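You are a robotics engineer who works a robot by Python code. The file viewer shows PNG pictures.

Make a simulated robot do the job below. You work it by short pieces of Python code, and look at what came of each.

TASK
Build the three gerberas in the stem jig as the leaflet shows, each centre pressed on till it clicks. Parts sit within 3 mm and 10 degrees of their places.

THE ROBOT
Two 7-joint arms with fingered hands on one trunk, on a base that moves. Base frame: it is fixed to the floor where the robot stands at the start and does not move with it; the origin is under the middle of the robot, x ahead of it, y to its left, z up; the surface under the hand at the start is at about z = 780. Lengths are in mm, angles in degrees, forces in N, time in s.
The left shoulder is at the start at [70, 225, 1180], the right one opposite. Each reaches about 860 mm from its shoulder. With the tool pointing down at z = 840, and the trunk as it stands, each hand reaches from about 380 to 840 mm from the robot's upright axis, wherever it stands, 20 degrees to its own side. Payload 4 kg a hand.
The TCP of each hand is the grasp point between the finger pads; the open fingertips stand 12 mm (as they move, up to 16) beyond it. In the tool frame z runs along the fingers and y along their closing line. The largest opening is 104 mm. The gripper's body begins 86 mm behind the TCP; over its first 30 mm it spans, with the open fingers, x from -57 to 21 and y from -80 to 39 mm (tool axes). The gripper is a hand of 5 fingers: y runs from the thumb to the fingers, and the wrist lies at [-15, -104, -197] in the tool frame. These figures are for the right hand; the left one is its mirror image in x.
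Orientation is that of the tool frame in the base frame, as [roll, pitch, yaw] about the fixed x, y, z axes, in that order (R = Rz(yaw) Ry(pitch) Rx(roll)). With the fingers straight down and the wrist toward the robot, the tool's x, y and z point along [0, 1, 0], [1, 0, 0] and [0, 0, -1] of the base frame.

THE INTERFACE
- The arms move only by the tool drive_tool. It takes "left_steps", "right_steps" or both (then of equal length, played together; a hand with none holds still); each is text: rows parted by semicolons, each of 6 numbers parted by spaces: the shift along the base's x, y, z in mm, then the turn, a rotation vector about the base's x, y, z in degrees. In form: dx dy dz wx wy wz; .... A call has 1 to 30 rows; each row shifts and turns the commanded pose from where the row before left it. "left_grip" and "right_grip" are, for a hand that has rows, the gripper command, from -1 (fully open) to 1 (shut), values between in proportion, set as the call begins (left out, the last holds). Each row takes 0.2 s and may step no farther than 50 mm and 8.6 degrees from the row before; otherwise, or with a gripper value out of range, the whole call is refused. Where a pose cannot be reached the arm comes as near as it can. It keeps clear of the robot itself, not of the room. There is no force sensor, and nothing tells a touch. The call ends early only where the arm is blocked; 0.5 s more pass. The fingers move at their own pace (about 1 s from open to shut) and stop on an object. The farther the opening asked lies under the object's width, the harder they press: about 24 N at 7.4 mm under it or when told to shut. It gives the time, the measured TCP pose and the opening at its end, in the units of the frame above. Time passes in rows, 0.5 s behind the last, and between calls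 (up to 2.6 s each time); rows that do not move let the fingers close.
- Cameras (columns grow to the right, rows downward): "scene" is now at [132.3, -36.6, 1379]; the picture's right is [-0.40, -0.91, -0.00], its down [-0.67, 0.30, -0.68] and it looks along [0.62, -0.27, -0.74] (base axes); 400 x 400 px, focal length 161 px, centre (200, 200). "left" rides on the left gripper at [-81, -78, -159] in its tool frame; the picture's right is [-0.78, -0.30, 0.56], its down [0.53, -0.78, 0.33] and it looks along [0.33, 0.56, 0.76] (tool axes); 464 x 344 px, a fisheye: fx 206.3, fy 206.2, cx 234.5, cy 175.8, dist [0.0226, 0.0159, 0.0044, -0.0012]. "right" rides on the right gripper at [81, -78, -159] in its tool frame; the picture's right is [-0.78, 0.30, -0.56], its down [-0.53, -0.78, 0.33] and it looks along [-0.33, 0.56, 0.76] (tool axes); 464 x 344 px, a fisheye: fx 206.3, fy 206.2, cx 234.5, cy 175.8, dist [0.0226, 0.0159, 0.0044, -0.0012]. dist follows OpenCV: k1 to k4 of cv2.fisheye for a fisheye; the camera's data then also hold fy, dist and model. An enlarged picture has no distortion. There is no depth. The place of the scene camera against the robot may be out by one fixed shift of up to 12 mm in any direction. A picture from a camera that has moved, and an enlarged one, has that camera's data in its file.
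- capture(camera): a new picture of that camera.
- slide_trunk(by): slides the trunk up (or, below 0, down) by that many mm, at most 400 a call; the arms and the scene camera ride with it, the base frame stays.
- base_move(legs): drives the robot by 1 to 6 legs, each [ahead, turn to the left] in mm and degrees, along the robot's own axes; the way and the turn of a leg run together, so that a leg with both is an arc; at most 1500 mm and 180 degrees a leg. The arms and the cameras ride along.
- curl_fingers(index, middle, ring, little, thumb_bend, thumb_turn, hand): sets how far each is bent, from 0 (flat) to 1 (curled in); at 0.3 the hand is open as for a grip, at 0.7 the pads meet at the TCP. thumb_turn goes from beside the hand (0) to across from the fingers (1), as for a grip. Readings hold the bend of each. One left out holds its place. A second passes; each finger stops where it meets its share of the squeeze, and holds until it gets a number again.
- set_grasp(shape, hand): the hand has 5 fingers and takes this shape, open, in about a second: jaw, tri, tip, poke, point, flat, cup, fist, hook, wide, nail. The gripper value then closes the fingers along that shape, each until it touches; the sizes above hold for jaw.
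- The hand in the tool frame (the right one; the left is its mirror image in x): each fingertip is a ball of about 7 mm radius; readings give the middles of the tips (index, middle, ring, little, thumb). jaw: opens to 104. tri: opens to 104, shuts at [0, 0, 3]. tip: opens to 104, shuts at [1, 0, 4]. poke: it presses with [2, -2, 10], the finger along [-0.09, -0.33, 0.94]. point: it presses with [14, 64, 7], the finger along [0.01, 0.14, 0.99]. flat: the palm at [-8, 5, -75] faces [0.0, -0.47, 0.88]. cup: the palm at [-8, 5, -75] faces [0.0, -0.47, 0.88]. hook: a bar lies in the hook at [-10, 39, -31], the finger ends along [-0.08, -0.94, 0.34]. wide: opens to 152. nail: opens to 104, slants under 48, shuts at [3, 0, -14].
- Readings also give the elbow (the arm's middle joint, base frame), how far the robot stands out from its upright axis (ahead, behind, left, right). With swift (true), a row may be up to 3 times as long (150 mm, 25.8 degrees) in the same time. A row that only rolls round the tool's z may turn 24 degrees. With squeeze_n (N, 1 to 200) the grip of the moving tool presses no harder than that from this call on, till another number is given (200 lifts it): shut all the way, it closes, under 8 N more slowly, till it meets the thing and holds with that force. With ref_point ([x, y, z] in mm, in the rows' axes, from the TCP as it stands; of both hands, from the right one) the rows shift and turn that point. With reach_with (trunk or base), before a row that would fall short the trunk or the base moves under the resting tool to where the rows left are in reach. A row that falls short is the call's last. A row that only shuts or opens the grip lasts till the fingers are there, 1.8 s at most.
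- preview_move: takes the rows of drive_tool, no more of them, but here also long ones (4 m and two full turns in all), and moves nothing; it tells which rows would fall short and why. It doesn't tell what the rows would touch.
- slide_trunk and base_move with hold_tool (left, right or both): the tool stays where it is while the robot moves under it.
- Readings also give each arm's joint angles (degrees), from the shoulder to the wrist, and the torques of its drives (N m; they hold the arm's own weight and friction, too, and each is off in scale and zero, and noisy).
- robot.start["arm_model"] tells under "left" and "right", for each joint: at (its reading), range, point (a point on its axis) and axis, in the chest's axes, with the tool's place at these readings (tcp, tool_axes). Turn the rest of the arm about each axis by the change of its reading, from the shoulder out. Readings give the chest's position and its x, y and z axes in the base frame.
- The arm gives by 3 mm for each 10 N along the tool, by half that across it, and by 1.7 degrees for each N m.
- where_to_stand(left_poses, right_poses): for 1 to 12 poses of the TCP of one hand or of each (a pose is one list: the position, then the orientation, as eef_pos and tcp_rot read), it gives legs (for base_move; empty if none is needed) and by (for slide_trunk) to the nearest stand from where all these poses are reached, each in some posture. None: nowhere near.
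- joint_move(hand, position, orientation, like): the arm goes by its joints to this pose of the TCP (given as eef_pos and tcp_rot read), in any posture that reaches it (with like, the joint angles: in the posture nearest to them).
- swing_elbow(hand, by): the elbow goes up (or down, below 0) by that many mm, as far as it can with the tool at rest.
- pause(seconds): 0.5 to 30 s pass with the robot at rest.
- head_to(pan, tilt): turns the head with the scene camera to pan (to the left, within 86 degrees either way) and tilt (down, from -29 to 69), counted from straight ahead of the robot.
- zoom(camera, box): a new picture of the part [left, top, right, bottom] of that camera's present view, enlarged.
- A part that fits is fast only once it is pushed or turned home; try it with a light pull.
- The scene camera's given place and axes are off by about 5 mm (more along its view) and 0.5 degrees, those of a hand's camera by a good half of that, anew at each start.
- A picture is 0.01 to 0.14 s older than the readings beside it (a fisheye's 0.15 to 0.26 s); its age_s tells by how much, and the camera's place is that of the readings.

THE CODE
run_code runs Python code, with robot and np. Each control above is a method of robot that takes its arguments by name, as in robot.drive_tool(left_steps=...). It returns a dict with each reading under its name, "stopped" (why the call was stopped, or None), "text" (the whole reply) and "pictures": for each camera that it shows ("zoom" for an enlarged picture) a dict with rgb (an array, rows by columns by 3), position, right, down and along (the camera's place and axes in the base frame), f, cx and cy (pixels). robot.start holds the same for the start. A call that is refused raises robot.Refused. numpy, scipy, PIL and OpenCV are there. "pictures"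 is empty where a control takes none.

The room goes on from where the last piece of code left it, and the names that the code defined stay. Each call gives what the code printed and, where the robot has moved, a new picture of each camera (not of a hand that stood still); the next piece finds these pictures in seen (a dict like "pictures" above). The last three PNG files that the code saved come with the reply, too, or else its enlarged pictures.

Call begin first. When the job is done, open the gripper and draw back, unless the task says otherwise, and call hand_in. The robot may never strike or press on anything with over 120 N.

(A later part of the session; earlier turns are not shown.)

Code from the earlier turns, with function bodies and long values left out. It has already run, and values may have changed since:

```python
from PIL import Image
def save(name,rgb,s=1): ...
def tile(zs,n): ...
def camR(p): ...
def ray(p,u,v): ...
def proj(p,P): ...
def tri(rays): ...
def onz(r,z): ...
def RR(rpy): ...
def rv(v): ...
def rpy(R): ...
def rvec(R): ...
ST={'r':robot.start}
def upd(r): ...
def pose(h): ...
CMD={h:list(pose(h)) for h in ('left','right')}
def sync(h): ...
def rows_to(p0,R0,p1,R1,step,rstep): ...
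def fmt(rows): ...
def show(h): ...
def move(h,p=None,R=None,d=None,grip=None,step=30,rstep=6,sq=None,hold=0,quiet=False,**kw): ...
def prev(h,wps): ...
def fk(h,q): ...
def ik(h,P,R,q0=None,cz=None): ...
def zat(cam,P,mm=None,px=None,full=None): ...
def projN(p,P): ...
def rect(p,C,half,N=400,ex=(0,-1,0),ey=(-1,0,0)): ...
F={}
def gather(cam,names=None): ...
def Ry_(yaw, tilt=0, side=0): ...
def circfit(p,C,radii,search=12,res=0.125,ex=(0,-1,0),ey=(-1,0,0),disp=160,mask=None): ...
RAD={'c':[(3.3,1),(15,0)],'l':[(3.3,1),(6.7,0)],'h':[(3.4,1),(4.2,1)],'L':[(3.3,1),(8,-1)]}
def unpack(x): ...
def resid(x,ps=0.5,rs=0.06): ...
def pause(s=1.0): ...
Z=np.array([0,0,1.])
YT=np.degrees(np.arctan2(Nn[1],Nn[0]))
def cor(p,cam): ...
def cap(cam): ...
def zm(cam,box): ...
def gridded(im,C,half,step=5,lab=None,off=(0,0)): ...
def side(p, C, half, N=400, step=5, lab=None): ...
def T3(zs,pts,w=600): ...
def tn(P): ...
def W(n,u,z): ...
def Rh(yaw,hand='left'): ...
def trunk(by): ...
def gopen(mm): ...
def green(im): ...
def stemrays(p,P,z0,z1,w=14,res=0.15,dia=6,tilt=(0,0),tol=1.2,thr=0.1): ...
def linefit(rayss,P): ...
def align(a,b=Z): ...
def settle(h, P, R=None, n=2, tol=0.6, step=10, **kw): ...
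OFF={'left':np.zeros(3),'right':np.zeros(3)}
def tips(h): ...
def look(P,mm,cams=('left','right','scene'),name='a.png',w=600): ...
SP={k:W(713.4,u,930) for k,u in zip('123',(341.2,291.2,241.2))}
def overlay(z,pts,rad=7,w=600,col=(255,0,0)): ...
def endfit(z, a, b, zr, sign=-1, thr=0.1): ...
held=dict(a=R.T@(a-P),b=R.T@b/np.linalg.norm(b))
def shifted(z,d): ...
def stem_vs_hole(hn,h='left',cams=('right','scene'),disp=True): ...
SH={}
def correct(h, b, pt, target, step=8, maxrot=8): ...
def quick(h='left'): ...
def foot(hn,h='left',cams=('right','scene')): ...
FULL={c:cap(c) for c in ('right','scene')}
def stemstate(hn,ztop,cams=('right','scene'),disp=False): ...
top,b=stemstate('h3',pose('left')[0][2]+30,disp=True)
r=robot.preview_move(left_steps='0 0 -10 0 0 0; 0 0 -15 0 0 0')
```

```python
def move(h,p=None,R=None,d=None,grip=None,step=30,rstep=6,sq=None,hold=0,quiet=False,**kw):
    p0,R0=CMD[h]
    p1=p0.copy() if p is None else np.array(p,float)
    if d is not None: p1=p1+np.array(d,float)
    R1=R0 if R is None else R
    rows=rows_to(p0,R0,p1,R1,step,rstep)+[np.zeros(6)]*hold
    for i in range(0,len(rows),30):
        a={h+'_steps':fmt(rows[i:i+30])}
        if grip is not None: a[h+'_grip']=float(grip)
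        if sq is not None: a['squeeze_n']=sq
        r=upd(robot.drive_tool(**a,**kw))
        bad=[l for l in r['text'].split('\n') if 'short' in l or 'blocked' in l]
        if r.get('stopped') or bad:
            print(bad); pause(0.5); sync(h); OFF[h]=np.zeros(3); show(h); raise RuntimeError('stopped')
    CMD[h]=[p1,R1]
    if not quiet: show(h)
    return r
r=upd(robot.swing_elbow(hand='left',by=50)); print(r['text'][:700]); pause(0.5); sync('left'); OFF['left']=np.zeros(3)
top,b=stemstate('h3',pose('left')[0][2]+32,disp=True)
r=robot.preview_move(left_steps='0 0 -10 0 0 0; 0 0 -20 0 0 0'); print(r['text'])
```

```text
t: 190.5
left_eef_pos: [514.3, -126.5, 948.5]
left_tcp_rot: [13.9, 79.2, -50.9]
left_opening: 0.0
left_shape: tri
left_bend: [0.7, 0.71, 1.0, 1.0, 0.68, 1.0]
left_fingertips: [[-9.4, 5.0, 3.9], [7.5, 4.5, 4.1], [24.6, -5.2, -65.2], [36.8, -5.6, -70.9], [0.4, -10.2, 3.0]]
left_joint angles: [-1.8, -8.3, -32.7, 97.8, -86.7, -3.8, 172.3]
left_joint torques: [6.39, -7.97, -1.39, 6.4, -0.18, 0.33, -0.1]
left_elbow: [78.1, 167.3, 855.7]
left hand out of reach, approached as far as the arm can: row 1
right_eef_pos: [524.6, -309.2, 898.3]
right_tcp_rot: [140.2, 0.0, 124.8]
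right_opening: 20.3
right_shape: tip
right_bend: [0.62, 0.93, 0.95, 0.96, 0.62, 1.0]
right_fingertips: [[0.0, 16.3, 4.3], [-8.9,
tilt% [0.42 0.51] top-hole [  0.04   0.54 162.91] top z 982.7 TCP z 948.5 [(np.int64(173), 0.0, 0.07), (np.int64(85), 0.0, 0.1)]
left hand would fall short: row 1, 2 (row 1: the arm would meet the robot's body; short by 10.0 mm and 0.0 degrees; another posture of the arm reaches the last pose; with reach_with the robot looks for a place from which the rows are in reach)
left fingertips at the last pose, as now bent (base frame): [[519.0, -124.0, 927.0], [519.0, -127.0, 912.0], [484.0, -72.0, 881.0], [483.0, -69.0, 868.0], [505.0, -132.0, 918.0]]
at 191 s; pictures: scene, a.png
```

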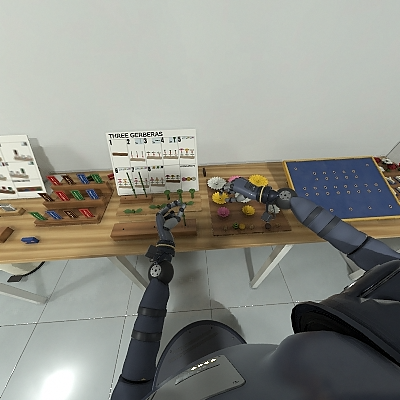

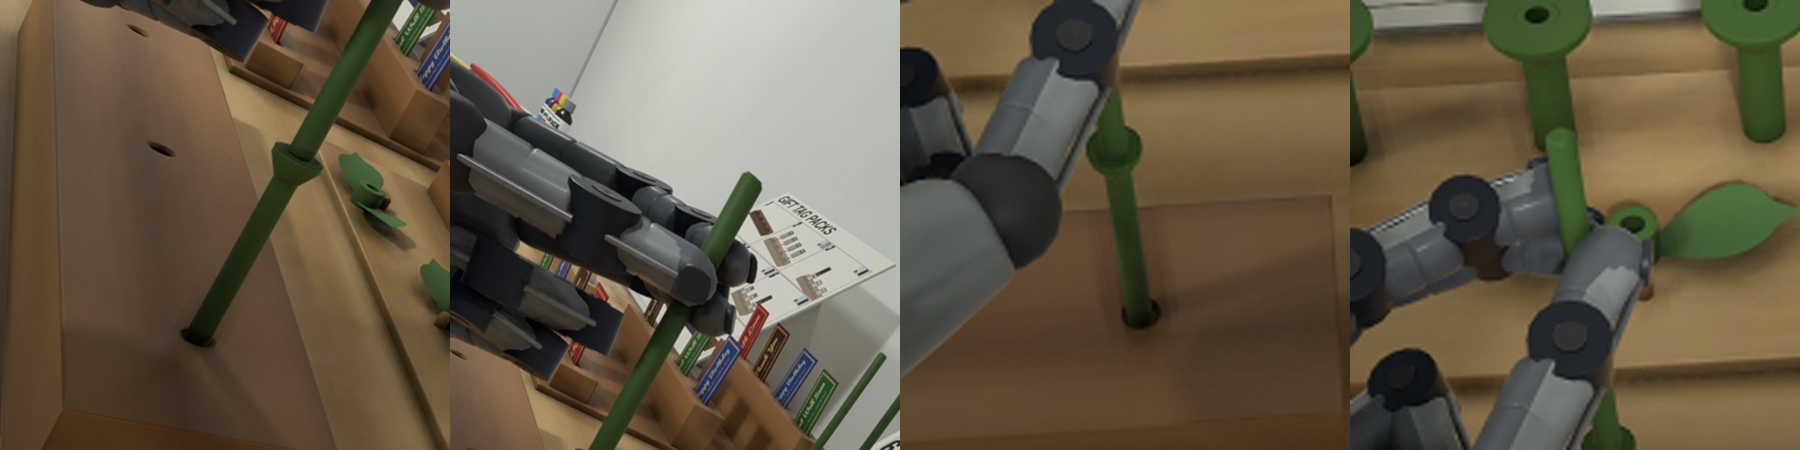

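```python
def trunk(by,q=True):
    r=upd(robot.slide_trunk(by=by))
    for h in CMD: CMD[h][0]=CMD[h][0]+Z*by
    pause(0.6)
for i in range(4):
    trunk(-5); top,b=stemstate('h3',pose('left')[0][2]+32,disp=True)
    if top[2]-pose('left')[0][2]>37: break
```

```text
tilt% [0.45 1.21] top-hole [  0.58   1.75 158.25] top z 978.0 TCP z 943.7 [(np.int64(176), -0.0, 0.06), (np.int64(88), -0.0, 0.08)]
tilt% [0.19 1.06] top-hole [ -0.6    1.37 154.08] top z 973.9 TCP z 938.7 [(np.int64(189), -0.0, 0.06), (np.int64(98), -0.0, 0.12)]
tilt% [0.39 0.91] top-hole [  1.18   1.28 147.05] top z 966.8 TCP z 933.8 [(np.int64(191), -0.0, 0.08), (np.int64(92), -0.0, 0.1)]
tilt% [0.38 0.93] top-hole [  0.8    1.22 142.29] top z 962.1 TCP z 927.8 [(np.int64(196), 0.0, 0.05), (np.int64(71), -0.0, 0.11)]
at 197 s; pictures: scene, right, left, a.png
```

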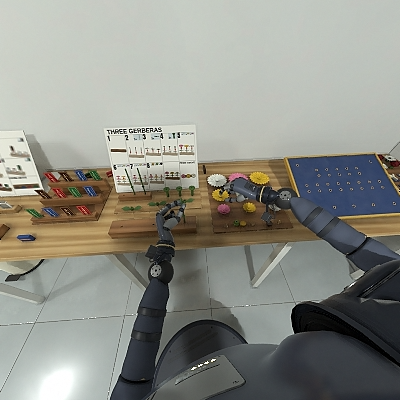

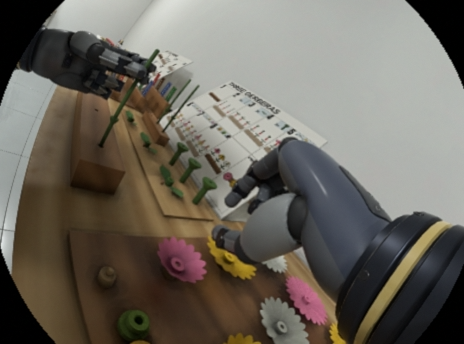

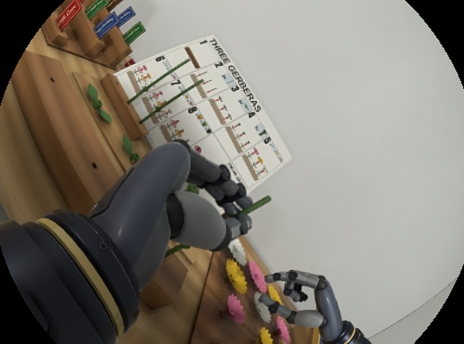

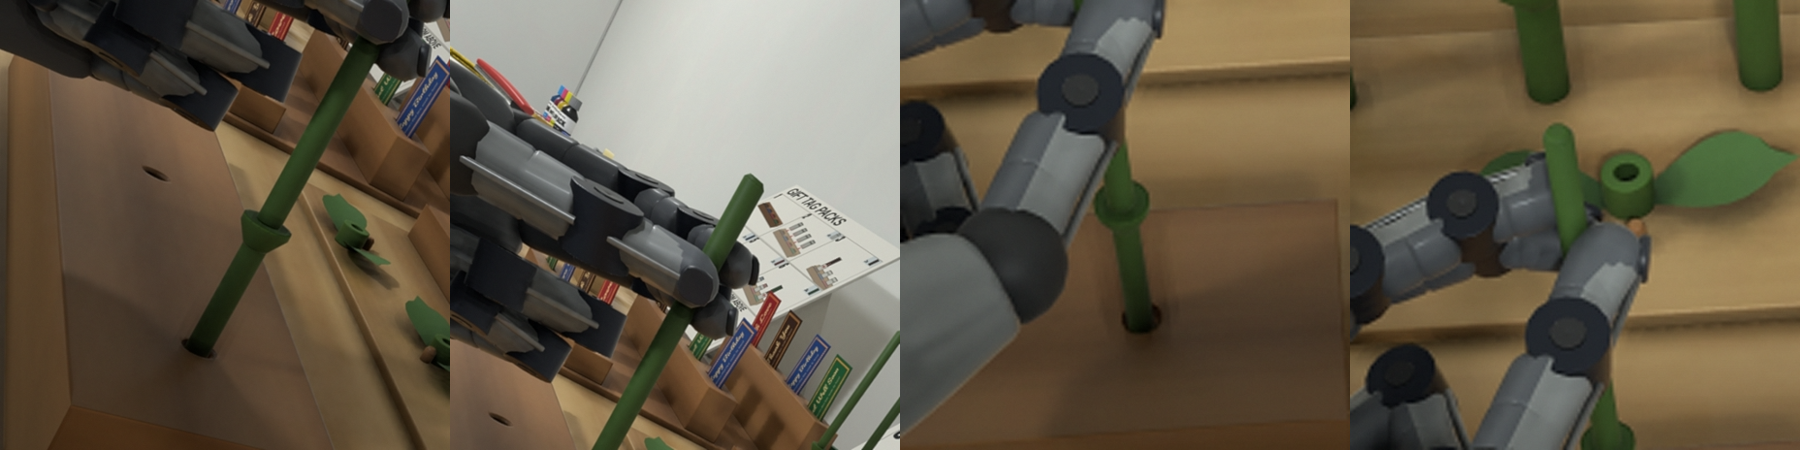

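```python
last=top[2]
for i in range(5):
    trunk(-4); top,b=stemstate('h3',last-3,disp=True); print(ST['r']['left_joint torques'])
    if last-top[2]<2: break
    last=top[2]
```

```text
tilt% [0.86 1.2 ] top-hole [  1.24   1.47 139.67] top z 959.5 TCP z 924.1 [(np.int64(196), 0.0, 0.07), (np.int64(71), -0.0, 0.13)]
[5.0, -6.9, -1.2, 4.44, -0.25, 0.16, -0.23]
tilt% [0.43 1.42] top-hole [  2.5    1.98 139.52] top z 959.3 TCP z 923.3 [(np.int64(198), 0.0, 0.06), (np.int64(67), -0.0, 0.12)]
[3.45, -5.62, -0.89, 2.49, -0.35, 0.04, -0.41]
at 199 s; pictures: scene, right, left, a.png
```

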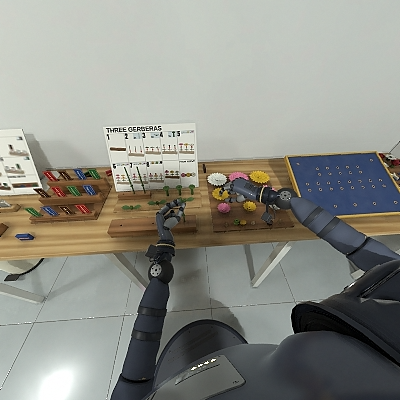

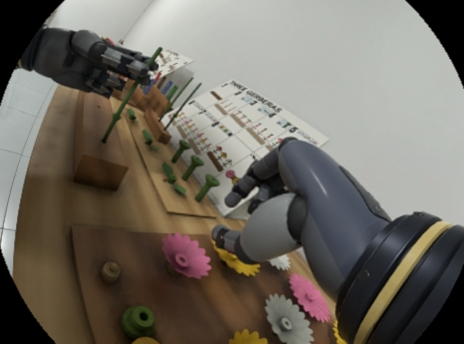

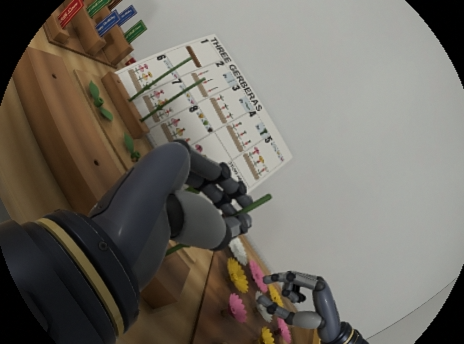

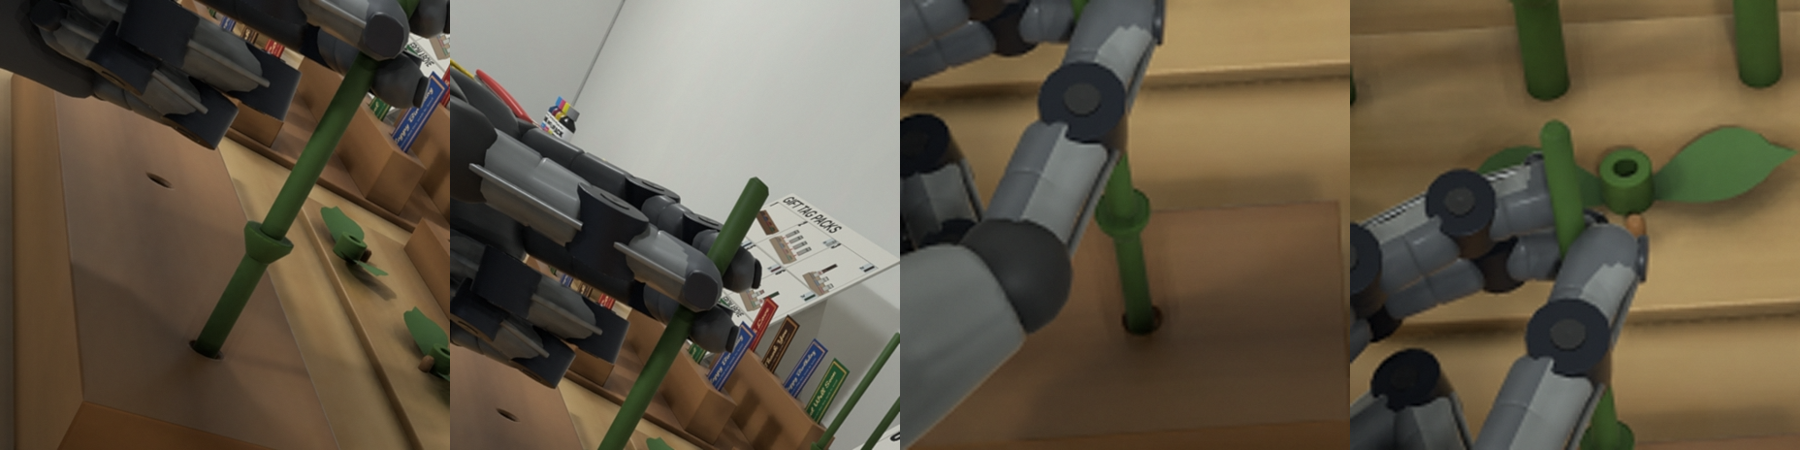

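```python
trunk(-4); top,b=stemstate('h3',959); print(ST['r']['left_joint torques'])
trunk(7); top,b=stemstate('h3',959); print(ST['r']['left_joint torques'])
move('left',grip=gopen(30),hold=3,quiet=True); pause(0.8)
top,b=stemstate('h3',959,disp=True); print(ST['r']['left_joint torques'])
```

```text
tilt% [-1.84  2.94] top-hole [ -2.73   4.09 140.22] top z 960.0 TCP z 917.5 [(np.int64(186), 0.01, 0.08), (np.int64(91), -0.07, 0.38)]
[3.99, -5.25, 0.83, 3.46, -0.23, -0.62, -0.29]
tilt% [-2.76  2.81] top-hole [ -3.78   3.95 139.07] top z 958.9 TCP z 920.4 [(np.int64(184), 0.02, 0.12), (np.int64(97), -0.06, 0.39)]
[7.25, -7.61, 0.39, 7.67, -0.2, -0.23, -0.06]
tilt% [-2.03  2.31] top-hole [ -2.71   3.07 139.08] top z 958.9 TCP z 922.8 [(np.int64(198), 0.0, 0.08), (np.int64(90), 0.03, 0.19)]
[6.18, -8.01, -1.61, 6.37, -0.16, 0.38, -0.13]
at 205 s; pictures: scene, left, a.png
```

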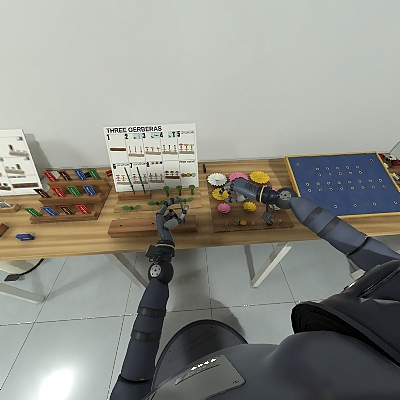

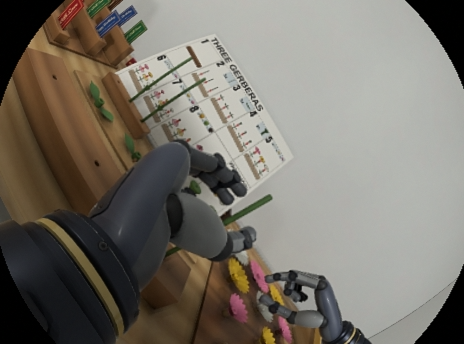

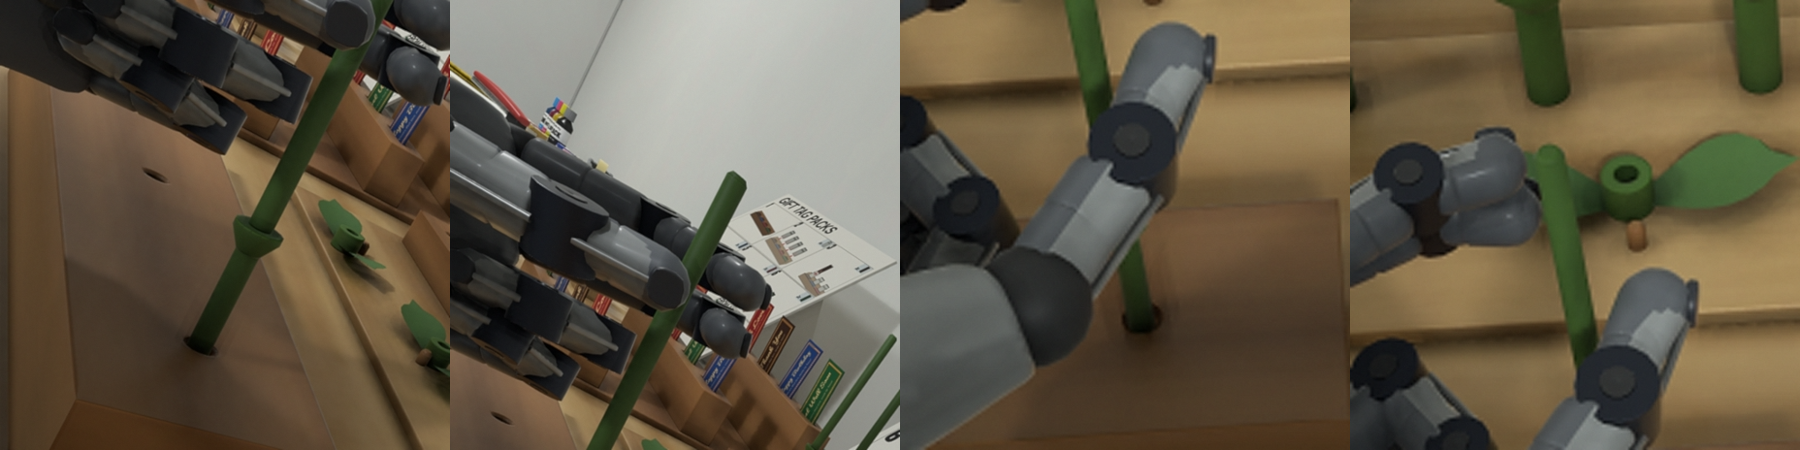

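```python
trunk(125); sync('left'); sync('right'); OFF['right']=np.zeros(3)
print(ST['r']['chest position'])
top,b=stemstate('h3',959,disp=True)
RS=Rh(YT-35)
for P in (W(620,330,1040),W(712,290,925),W(524,181,925),W(524,306,925)): print(ik('left',P,RS,q0=[10,20,-45,88,90,20,20]))
```

```text
[0.8, 0.8, 1280.0]
tilt% [-2.26  2.02] top-hole [ -1.72   3.14 138.34] top z 958.1 TCP z 1047.5 [(np.int64(211), -0.0, 0.05), (np.int64(179), -0.0, 0.06)]
(array([ 44.,  35., -66.,  85., 127.,  28.,  19.]), 0.0, 37)
(array([ 47.,   4., -65.,  30.,  67.,  28.,  76.]), 0.0, 27)
(array([ 10.,  17., -48.,  89.,  95.,  28.,  15.]), 0.0, 40)
(array([  8.,  23., -32.,  86.,  72.,  13.,  43.]), 0.0, 46)
at 208 s; pictures: scene, right, left, a.png
```

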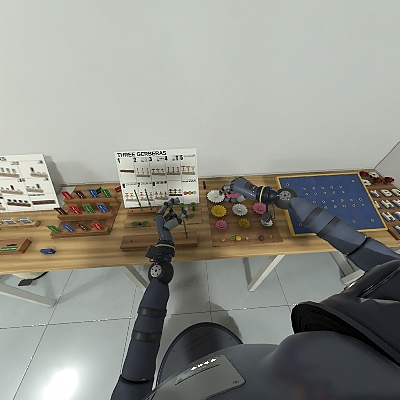

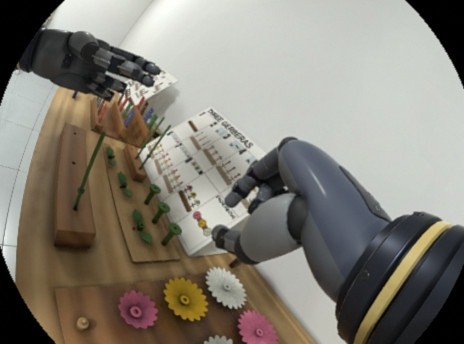

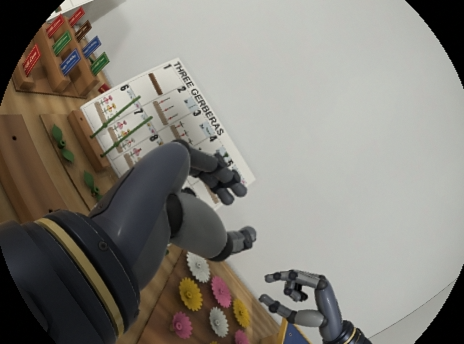

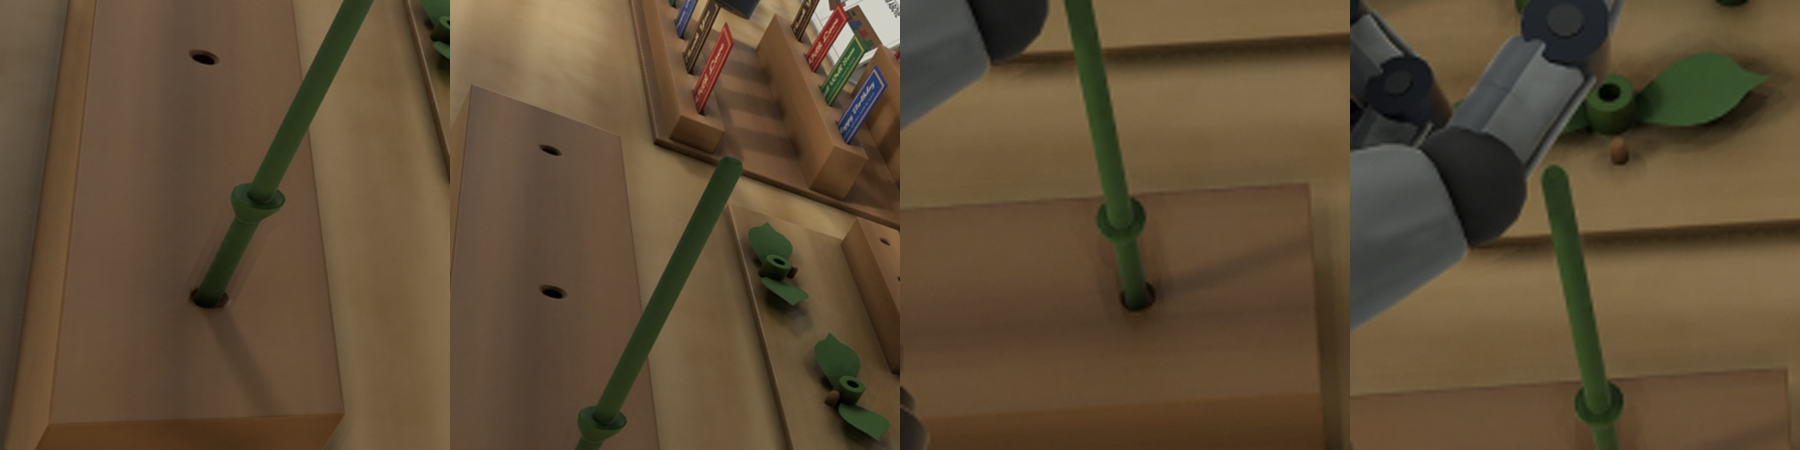

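```python
def jmove(h,P,R,like):
    r=upd(robot.joint_move(hand=h,position=[float(x) for x in P],orientation=[float(x) for x in rpy(R)],like=[float(x) for x in like])); pause(0.8)
    CMD[h]=[np.array(P,float),R]; OFF[h]=np.zeros(3); show(h)
RS=Rh(YT-30)
move('left',W(540,150,1090)); move('left',W(540,300,1140))
q,_,_=ik('left',W(560,330,1140),RS,q0=[10,20,-45,88,90,20,20]); print(q)
jmove('left',W(560,330,1140),RS,q)
move('left',W(630,335,1060)); trunk(-60); move('left',W(635,335,935)); print(tn(np.array(ST['r']['left_elbow'])))
pause(1)
zs=[zat(c,W(711,265,890),mm=200) for c in ('left','right','scene')]
rs=[stemrays(z,SP['2'],820,955) for z in zs]; a,b,e=linefit(rs,SP['2']); print(tn(a),tn(b),e)
```

```text
left t 208.8 pos [ 559.8  -44.4 1090.8] err [1.17 0.66 0.8 ] rerr [0. 0. 0.] open 30.0 q [ 12.  12. -38. 105. -48. -15. 157.]
left t 210.5 pos [ 610.4   96.4 1139.6] err [ 0.13  0.63 -0.4 ] rerr [0. 0. 0.] open 30.0 q [ 20.  32. -30. 106. -17. -10. 148.]
[ 58.  49. -80. 111. 151.  48.   7.]
code38:8: UserWarning: Gimbal lock detected. Setting third angle to zero since it is not possible to uniquely determine all angles.
  jmove('left',W(560,330,1140),RS,q)
left t 215.6 pos [ 639.1  116.9 1139.1] err [-0.27 -0.15 -0.9 ] rerr [-0.01  0.1  -0.06] open 30.0 q [ 56.  49. -76. 111. 152.  47.   5.]
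left t 217.0 pos [ 706.5   96.2 1060.4] err [-0.32 -1.45  0.4 ] rerr [-0.1   0.01 -0.26] open 30.0 q [ 52.  36. -75.  87. 136.  38.  17.]
left t 219.9 pos [712.1  94.9 935.2] err [ 0.59 -1.02  0.2 ] rerr [-0.06  0.19 -0.26] open 30.0 q [ 47.  30. -75.  75. 120.  36.  31.]
[ 138.36  453.45 1021.9 ]
[712.91 291.84 930.  ] [ 0.04 -0.02  1.  ] [(np.int64(97), 0.25, 0.11), (np.int64(223), 0.04, 0.6), (np.int64(234), -0.21, 0.22)]
at 221 s; pictures: scene, right, left, 936_zoom.png, 938_zoom.png, 940_zoom.png
```

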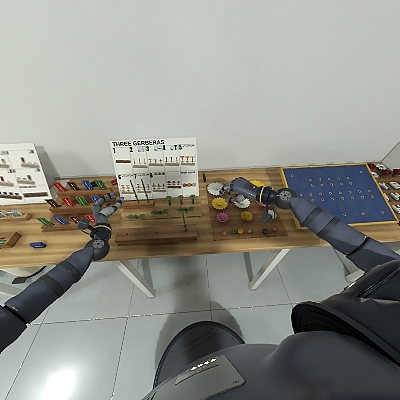

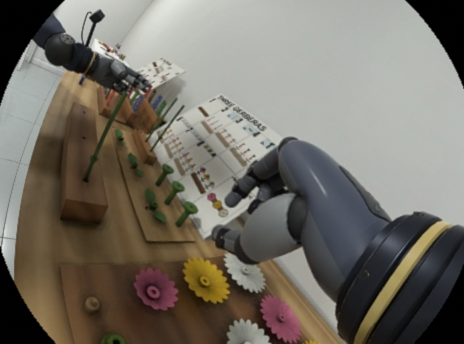

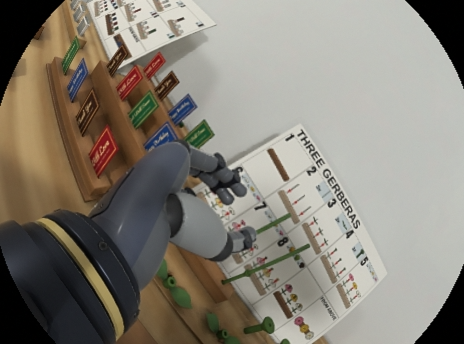

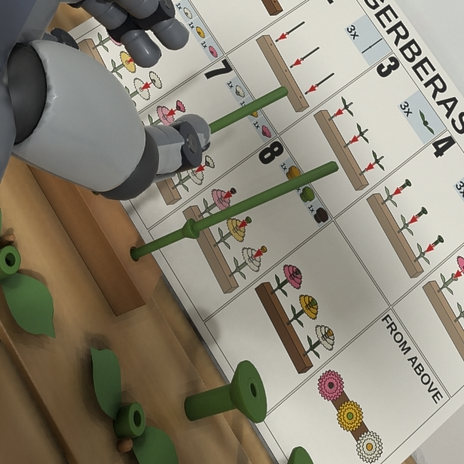

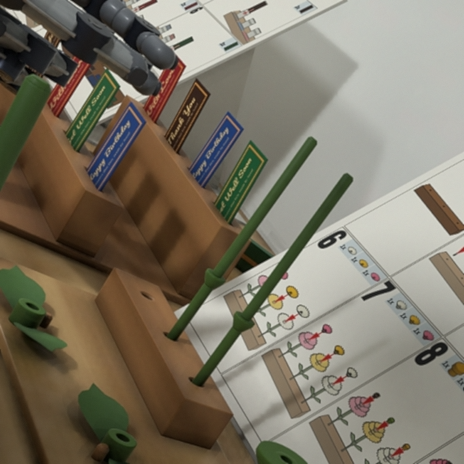

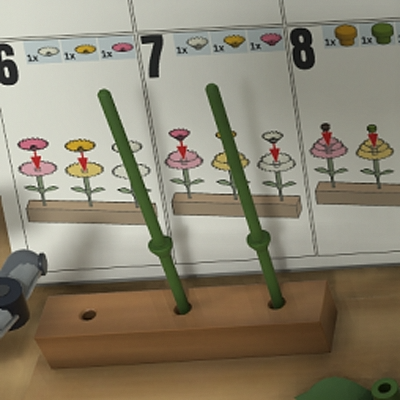

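```python
def pickstem(a,b,zg=910,sq=20):
    Rg=align(b)@RS; Pg=a+b*(zg-a[2])-2.8*Rg[:,2]+2.0*Rg[:,1]
    move('left',Pg-50*Rg[:,2],Rg,step=20,grip=gopen(30),quiet=True); settle('left',Pg-20*Rg[:,2]); settle('left',Pg)
    move('left',grip=1,sq=sq,hold=6,quiet=True); pause(0.8); print(ST['r']['left_fingertips'],ST['r']['left_opening'])
    move('left',d=b*35,step=6,quiet=True); move('left',d=Z*40,step=10,quiet=True); pause(2)
    P,R=pose('left')
    zs=look(P-Z*40,200)
    rs=[stemrays(z,P+R[:,2]*2,P[2]-120,P[2]+45,w=18) for z in zs]; a,b,e=linefit(rs,P); print(tn(a),tn(b)*100,e, R.T@(a-P),R.T@b*100)
    z=zs[2]; d=a-Z*115-z['position']; el=np.arctan2(-d[2],np.hypot(d[0],d[1]))
    zb=endfit(z,a,b,(P[2]-130,P[2]-100))+max(2.3*np.tan(el),3*np.tan(el)-.7)
    held.update(a=R.T@(a-P),b=R.T@b/np.linalg.norm(b),L=P[2]-zb); print(held)
    return a,b
a,b=pickstem(a,b)
```

```text
left at [694.01 304.74 910.6 ] miss [ 0.58 -0.64 -0.38] rerr [ 0.06 -0.02  0.23] open 30.0 q [ 50.  17. -75.  57. 117.  32.  33.] elb [ 191.  395. 1017.]
left at [710.49 295.23 911.  ] miss [-0.24 -0.15  0.88] rerr [ 0.06 -0.02  0.23] open 30.0 q [ 51.  14. -75.  52. 115.  31.  35.] elb [ 206.  379. 1016.]
[[-9.3, 0.9, 3.5], [8.0, 3.3, 3.4], [24.8, -6.7, -60.8], [36.4, -6.9, -67.4], [0.4, -5.1, 2.0]] 0.1
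[722.09 282.36 985.6 ] [  8.32  -6.36 100.  ] [(np.int64(92), -0.28, 0.22), (np.int64(148), -0.11, 0.14), (np.int64(187), 0.17, 0.16)] [-0.67 -6.72 15.35] [-100.36   -1.37    6.01]
{'a': array([-0.67, -6.72, 15.35]), 'b': array([-1.  , -0.01,  0.06]), 'L': np.float64(128.03025508838562)}
at 237 s; pictures: scene, left, a.png
```

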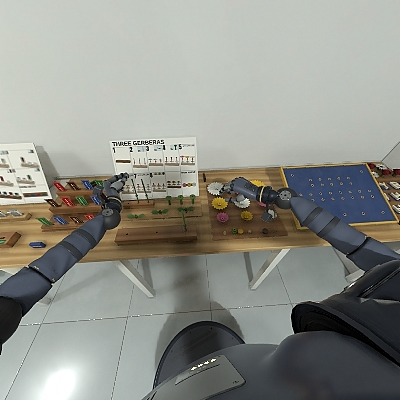

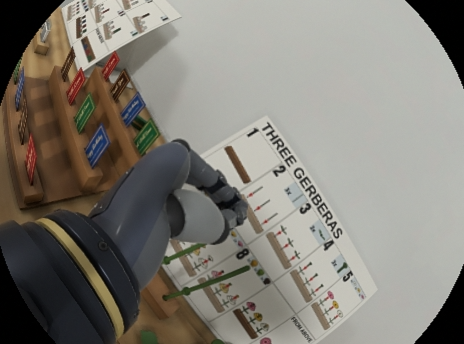

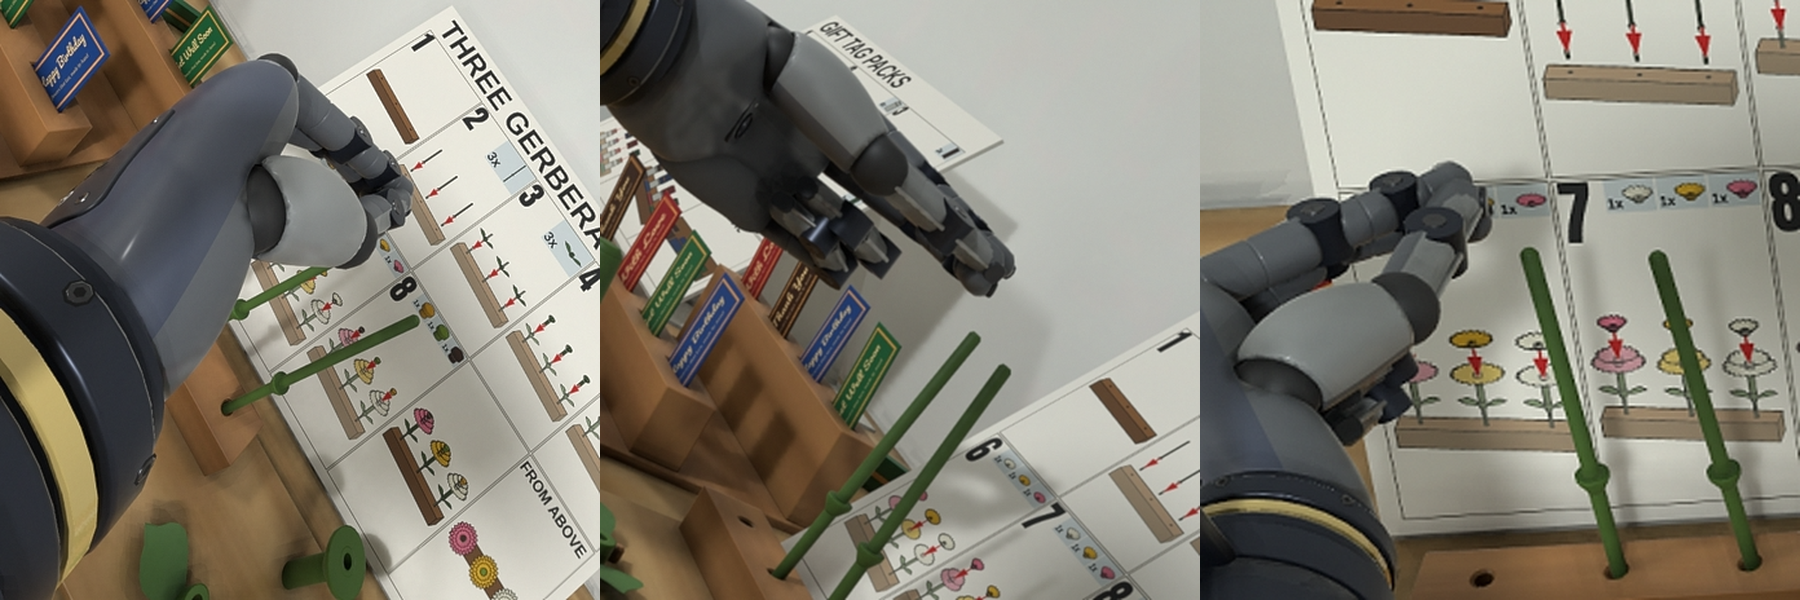

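```python
move('left',W(670,330,985),RS,grip=gopen(30),quiet=True); move('left',W(660,335,930),quiet=True); pause(1)
zs=[zat(c,W(711,265,890),mm=200) for c in ('left','right','scene')]
P=W(717,286,930)
rs=[stemrays(z,P,820,955,tilt=W(.08,-.06,0)[:2]) for z in zs]; a,b,e=linefit(rs,P); print(tn(a),tn(b),e, endfit(zs[2],a,b,(940,975),1))
save('b.png',tile([np.array(Image.fromarray(z['rgb']).resize((600,600))) for z in zs],3))
```

```text
[717.88 286.37 930.  ] [ 0.08 -0.07  1.  ] [(np.int64(106), 0.24, 0.14), (np.int64(206), 0.08, 0.11), (np.int64(238), -0.15, 0.13)] 960.4000000000046
at 240 s; pictures: scene, left, b.png
```

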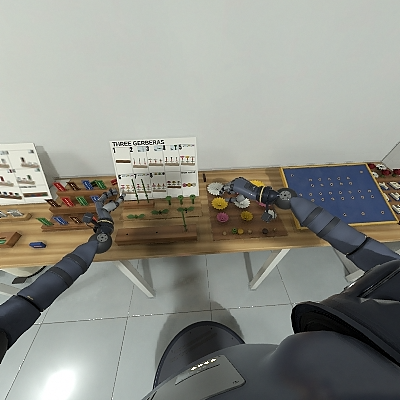

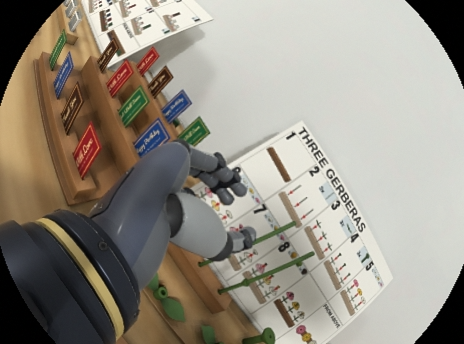

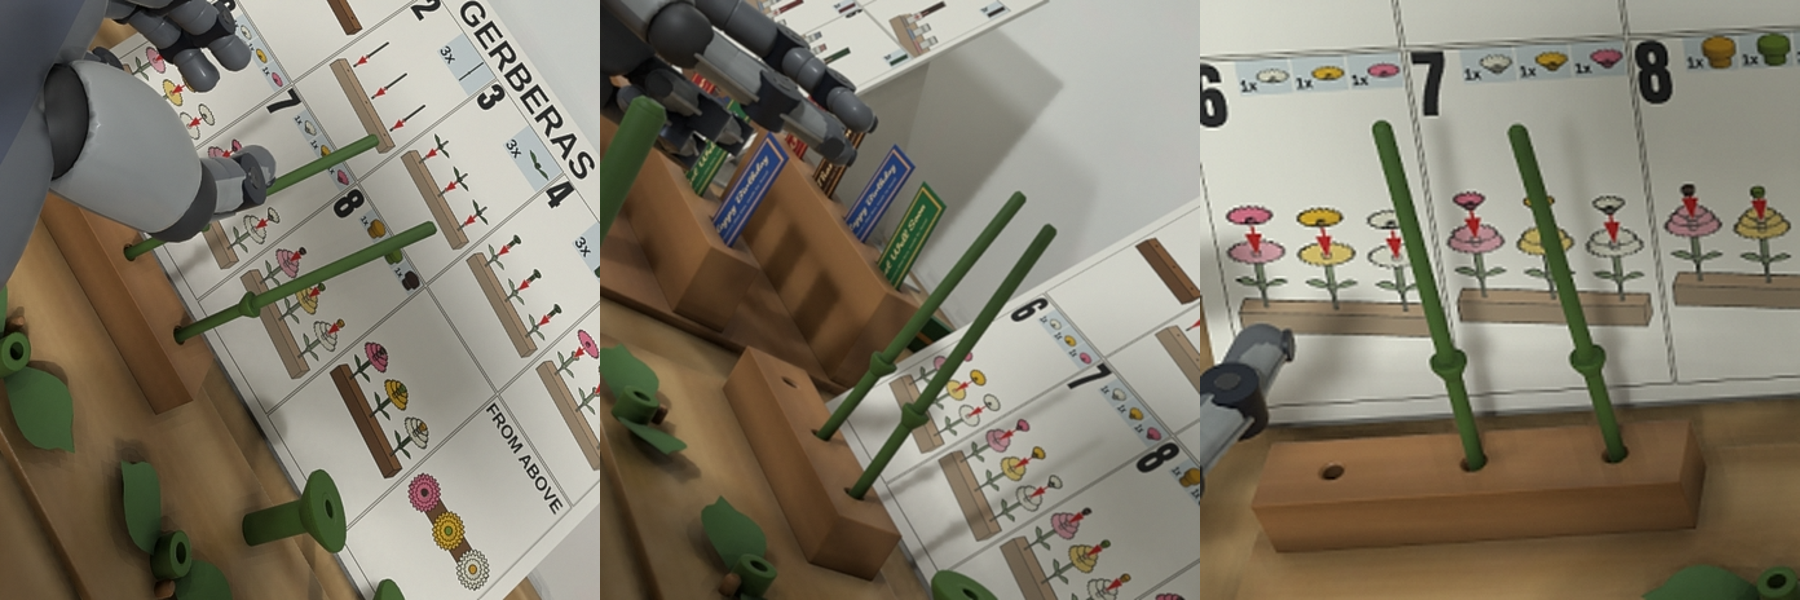

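```python
def gripstem(a,b,zg=912,sq=8):
    Rg=align(b*[.6,.6,1])@RS; Pg=a+b*(zg-a[2])-1.2*Rg[:,2]+1.0*Rg[:,1]
    move('left',Pg-50*Rg[:,2],Rg,step=20,grip=gopen(30),quiet=True); settle('left',Pg-20*Rg[:,2]); settle('left',Pg)
    move('left',grip=1,sq=sq,hold=6,quiet=True); pause(1.5); print(ST['r']['left_fingertips'],ST['r']['left_opening'])
    P,R=pose('left'); zs=look(P-Z*20,150)
    rs=[stemrays(z,P+R[:,2]*2,825,P[2]+45,w=18) for z in zs]; a,b,e=linefit(rs,P); print(tn(a),tn(b)*100,e, R.T@(a-P),R.T@b*100)
    return a,b,R.T@(a-P)
def liftstem(b):
    move('left',d=b*[.5,.5,1]*35,step=6,quiet=True); move('left',d=Z*40,step=10,quiet=True); pause(2)
    P,R=pose('left')
    zs=look(P-Z*40,200)
    rs=[stemrays(z,P+R[:,2]*2,P[2]-120,P[2]+45,w=18) for z in zs]; a,b,e=linefit(rs,P); print(tn(a),tn(b)*100,e, R.T@(a-P),R.T@b*100)
    z=zs[2]; d=a-Z*115-z['position']; el=np.arctan2(-d[2],np.hypot(d[0],d[1]))
    zb=endfit(z,a,b,(P[2]-130,P[2]-100))+max(2.3*np.tan(el),3*np.tan(el)-.7)
    held.update(a=R.T@(a-P),b=R.T@b/np.linalg.norm(b),L=P[2]-zb); print(held)
    return a,b
a,b,t=gripstem(a,b)
if abs(t[2]-1)<3: a,b=liftstem(b)
```

```text
left at [698.16 299.23 913.3 ] miss [-0.51  0.18  0.  ] rerr [-0.27 -0.02 -0.26] open 29.9 q [ 50.  17. -74.  57. 118.  31.  30.] elb [ 194.  396. 1015.]
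left at [716.08 289.29 911.5 ] miss [ 0.11  0.21 -0.59] rerr [-0.27 -0.02 -0.26] open 29.9 q [ 51.  12. -74.  50. 114.  29.  34.] elb [ 212.  373. 1018.]
[[-7.8, 7.0, 4.6], [8.8, 7.2, 4.3], [25.3, -5.2, -64.8], [36.4, -6.3, -69.8], [-0.1, -9.1, 3.4]] 2.8
[715.33 287.71 911.7 ] [  6.21  -7.03 100.  ] [(np.int64(85), 0.06, 0.09), (np.int64(177), 0.01, 0.11), (np.int64(166), -0.05, 0.12)] [-0.02 -1.62 -0.01] [-100.37   -1.91    3.23]
[716.16 286.34 984.4 ] [  4.34  -8.66 100.  ] [(np.int64(109), -0.22, 0.24), (np.int64(258), -3.73, 9.4), (np.int64(241), 0.1, 0.12)] [ 0.09 -0.77 -1.8 ] [-100.35   -4.23    2.44]
{'a': array([ 0.09, -0.77, -1.8 ]), 'b': array([-1.  , -0.04,  0.02]), 'L': np.float64(118.71314173134363)}
at 255 s; pictures: scene, left, a.png
```

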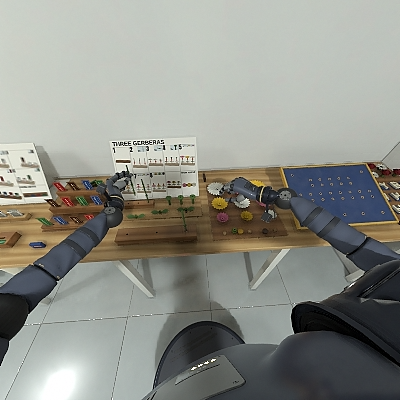

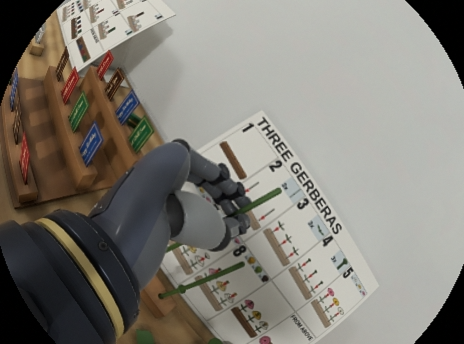

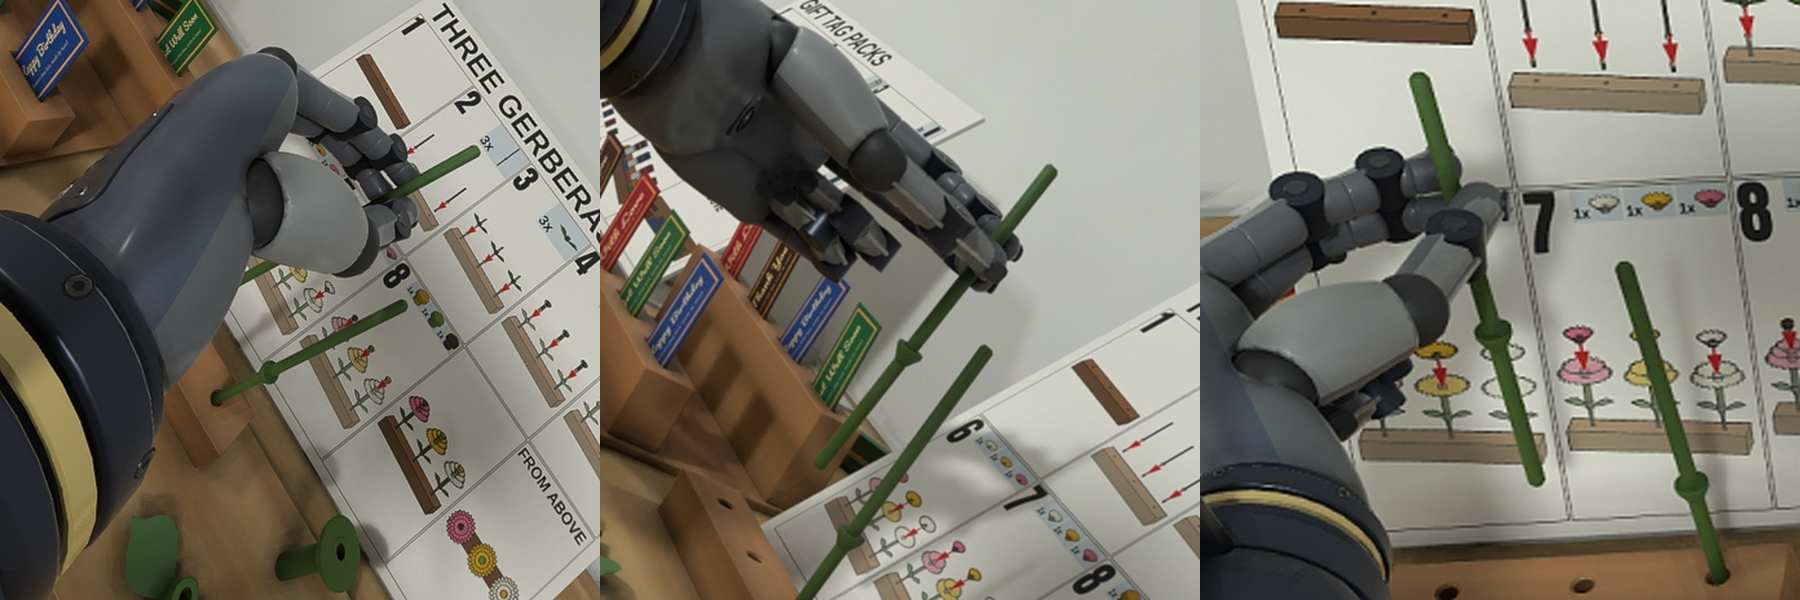

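```python
move('right',W(585,-70,915),Ry_(YT+65,40),quiet=True)
Rp=rv([0,0,-12])@align(b).T@CMD['left'][1]
move('left',W(600,270,985),Rp,step=20,rstep=2,quiet=True)
settle('left',F['h2']+Z*(held['L']+14)-Rp@held['a'],step=20); pause(2)
def stem_vs_hole(hn,h='left',cams=('right','scene'),disp=True,anchor=True):
    P,R=pose(h); a0=P+R@held['a']; b0=R@held['b']; b0=b0/b0[2]; L=held['L']
    rs=[];ims=[]
    for c in cams:
        f=cap(c); FULL[c]=f
        z=zat(c,F[hn]+Z*20,mm=85,full=f)
        if anchor:
            H,sc,d=circfit(z,F[hn],RAD['h'],search=4,res=0.12,disp=400)
            if sc>0.17: SH[c]=F[hn]-H
            print(c,'shift',tn(F[hn]-H),round(sc,2))
        dd=SH[c]
        r=stemrays(shifted(z,dd),a0,max(P[2]-L+4,823),P[2]-L+56,w=12,tilt=b0[:2])
        z2=zat(c,a0-Z*5,mm=120,full=f)
        r+=stemrays(shifted(z2,dd),a0,P[2]-L+74,P[2]-L+162,w=8,tilt=b0[:2]); rs.append(r)
        ims.append(side(shifted(z,dd),F[hn]+Z*8,22,450,2)[0]); ims.append(np.array(Image.fromarray(z2['rgb']).resize((450,450))))
    a,b,e=linefit(rs,P); bot=a-b*L/np.linalg.norm(b)
    print('tilt%',tn(b)[:2]*100,'bottom-hole',tn(bot-F[hn]),[(int(x[0]),x[2]) for x in e])
    held['a']=R.T@(a-P); held['b']=R.T@b/np.linalg.norm(b)
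    if disp: save('a.png',tile(ims,len(ims)))
    return a,b,bot
a,b,bot=stem_vs_hole('h2')
```

```text
left at [526.59 180.09 953.3 ] miss [ 0.11 -0.49  0.69] rerr [-0.06  0.13 -0.1 ] open 4.1 q [ 37.  34. -77. 104. 126.  43.  13.] elb [ 96. 452. 995.]
right shift [ 0.52 -0.9   0.  ] 0.22
scene shift [0.26 0.16 0.  ] 0.22
tilt% [2.03 1.97] bottom-hole [-0.74 -3.85 12.93] [(246, 0.08), (156, 0.08)]
at 263 s; pictures: scene, right, left, a.png
```

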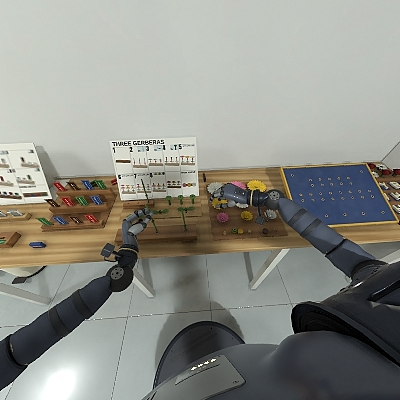

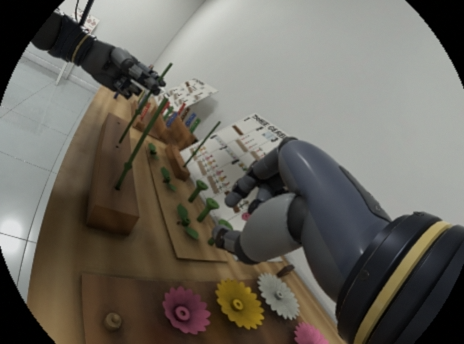

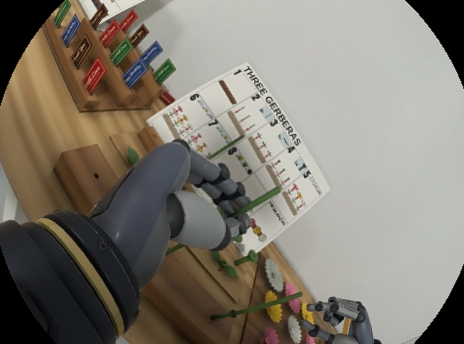

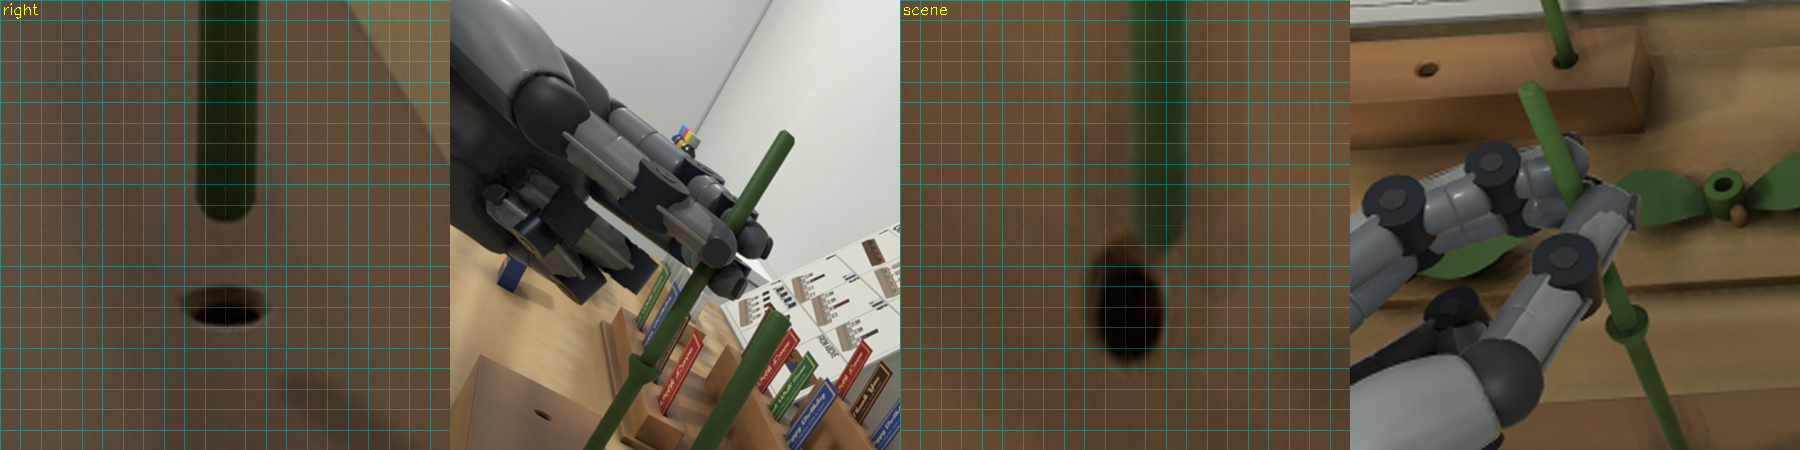

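```python
held['L']=120
def dip(hn):
    for i in range(12):
        a,b,bot=stem_vs_hole(hn,anchor=False,disp=False); e=bot-F[hn]
        if np.hypot(*e[:2])<1.0 and e[2]<4.5:
            move('left',d=[0,0,-e[2]-4.5],step=8,quiet=True); print('down'); break
        move('left',d=np.r_[-e[:2],2.2-e[2]]*0.9,step=5,quiet=True); pause(0.8)
    pause(0.5)
    return stem_vs_hole(hn,anchor=False)
a,b,bot=dip('h2'); print(ST['r']['left_joint torques'])
```

```text
tilt% [1.94 1.89] bottom-hole [-0.75 -3.87 11.64] [(242, 0.07), (142, 0.07)]
tilt% [1.78 1.97] bottom-hole [-0.06 -0.24  4.24] [(233, 0.09), (126, 0.07)]
down
tilt% [1.52 2.07] bottom-hole [-0.33 -0.28 -4.76] [(216, 0.1), (122, 0.06)]
[11.04, -0.64, 5.66, 3.95, -0.76, 0.42, -0.14]
at 266 s; pictures: scene, left, a.png
```

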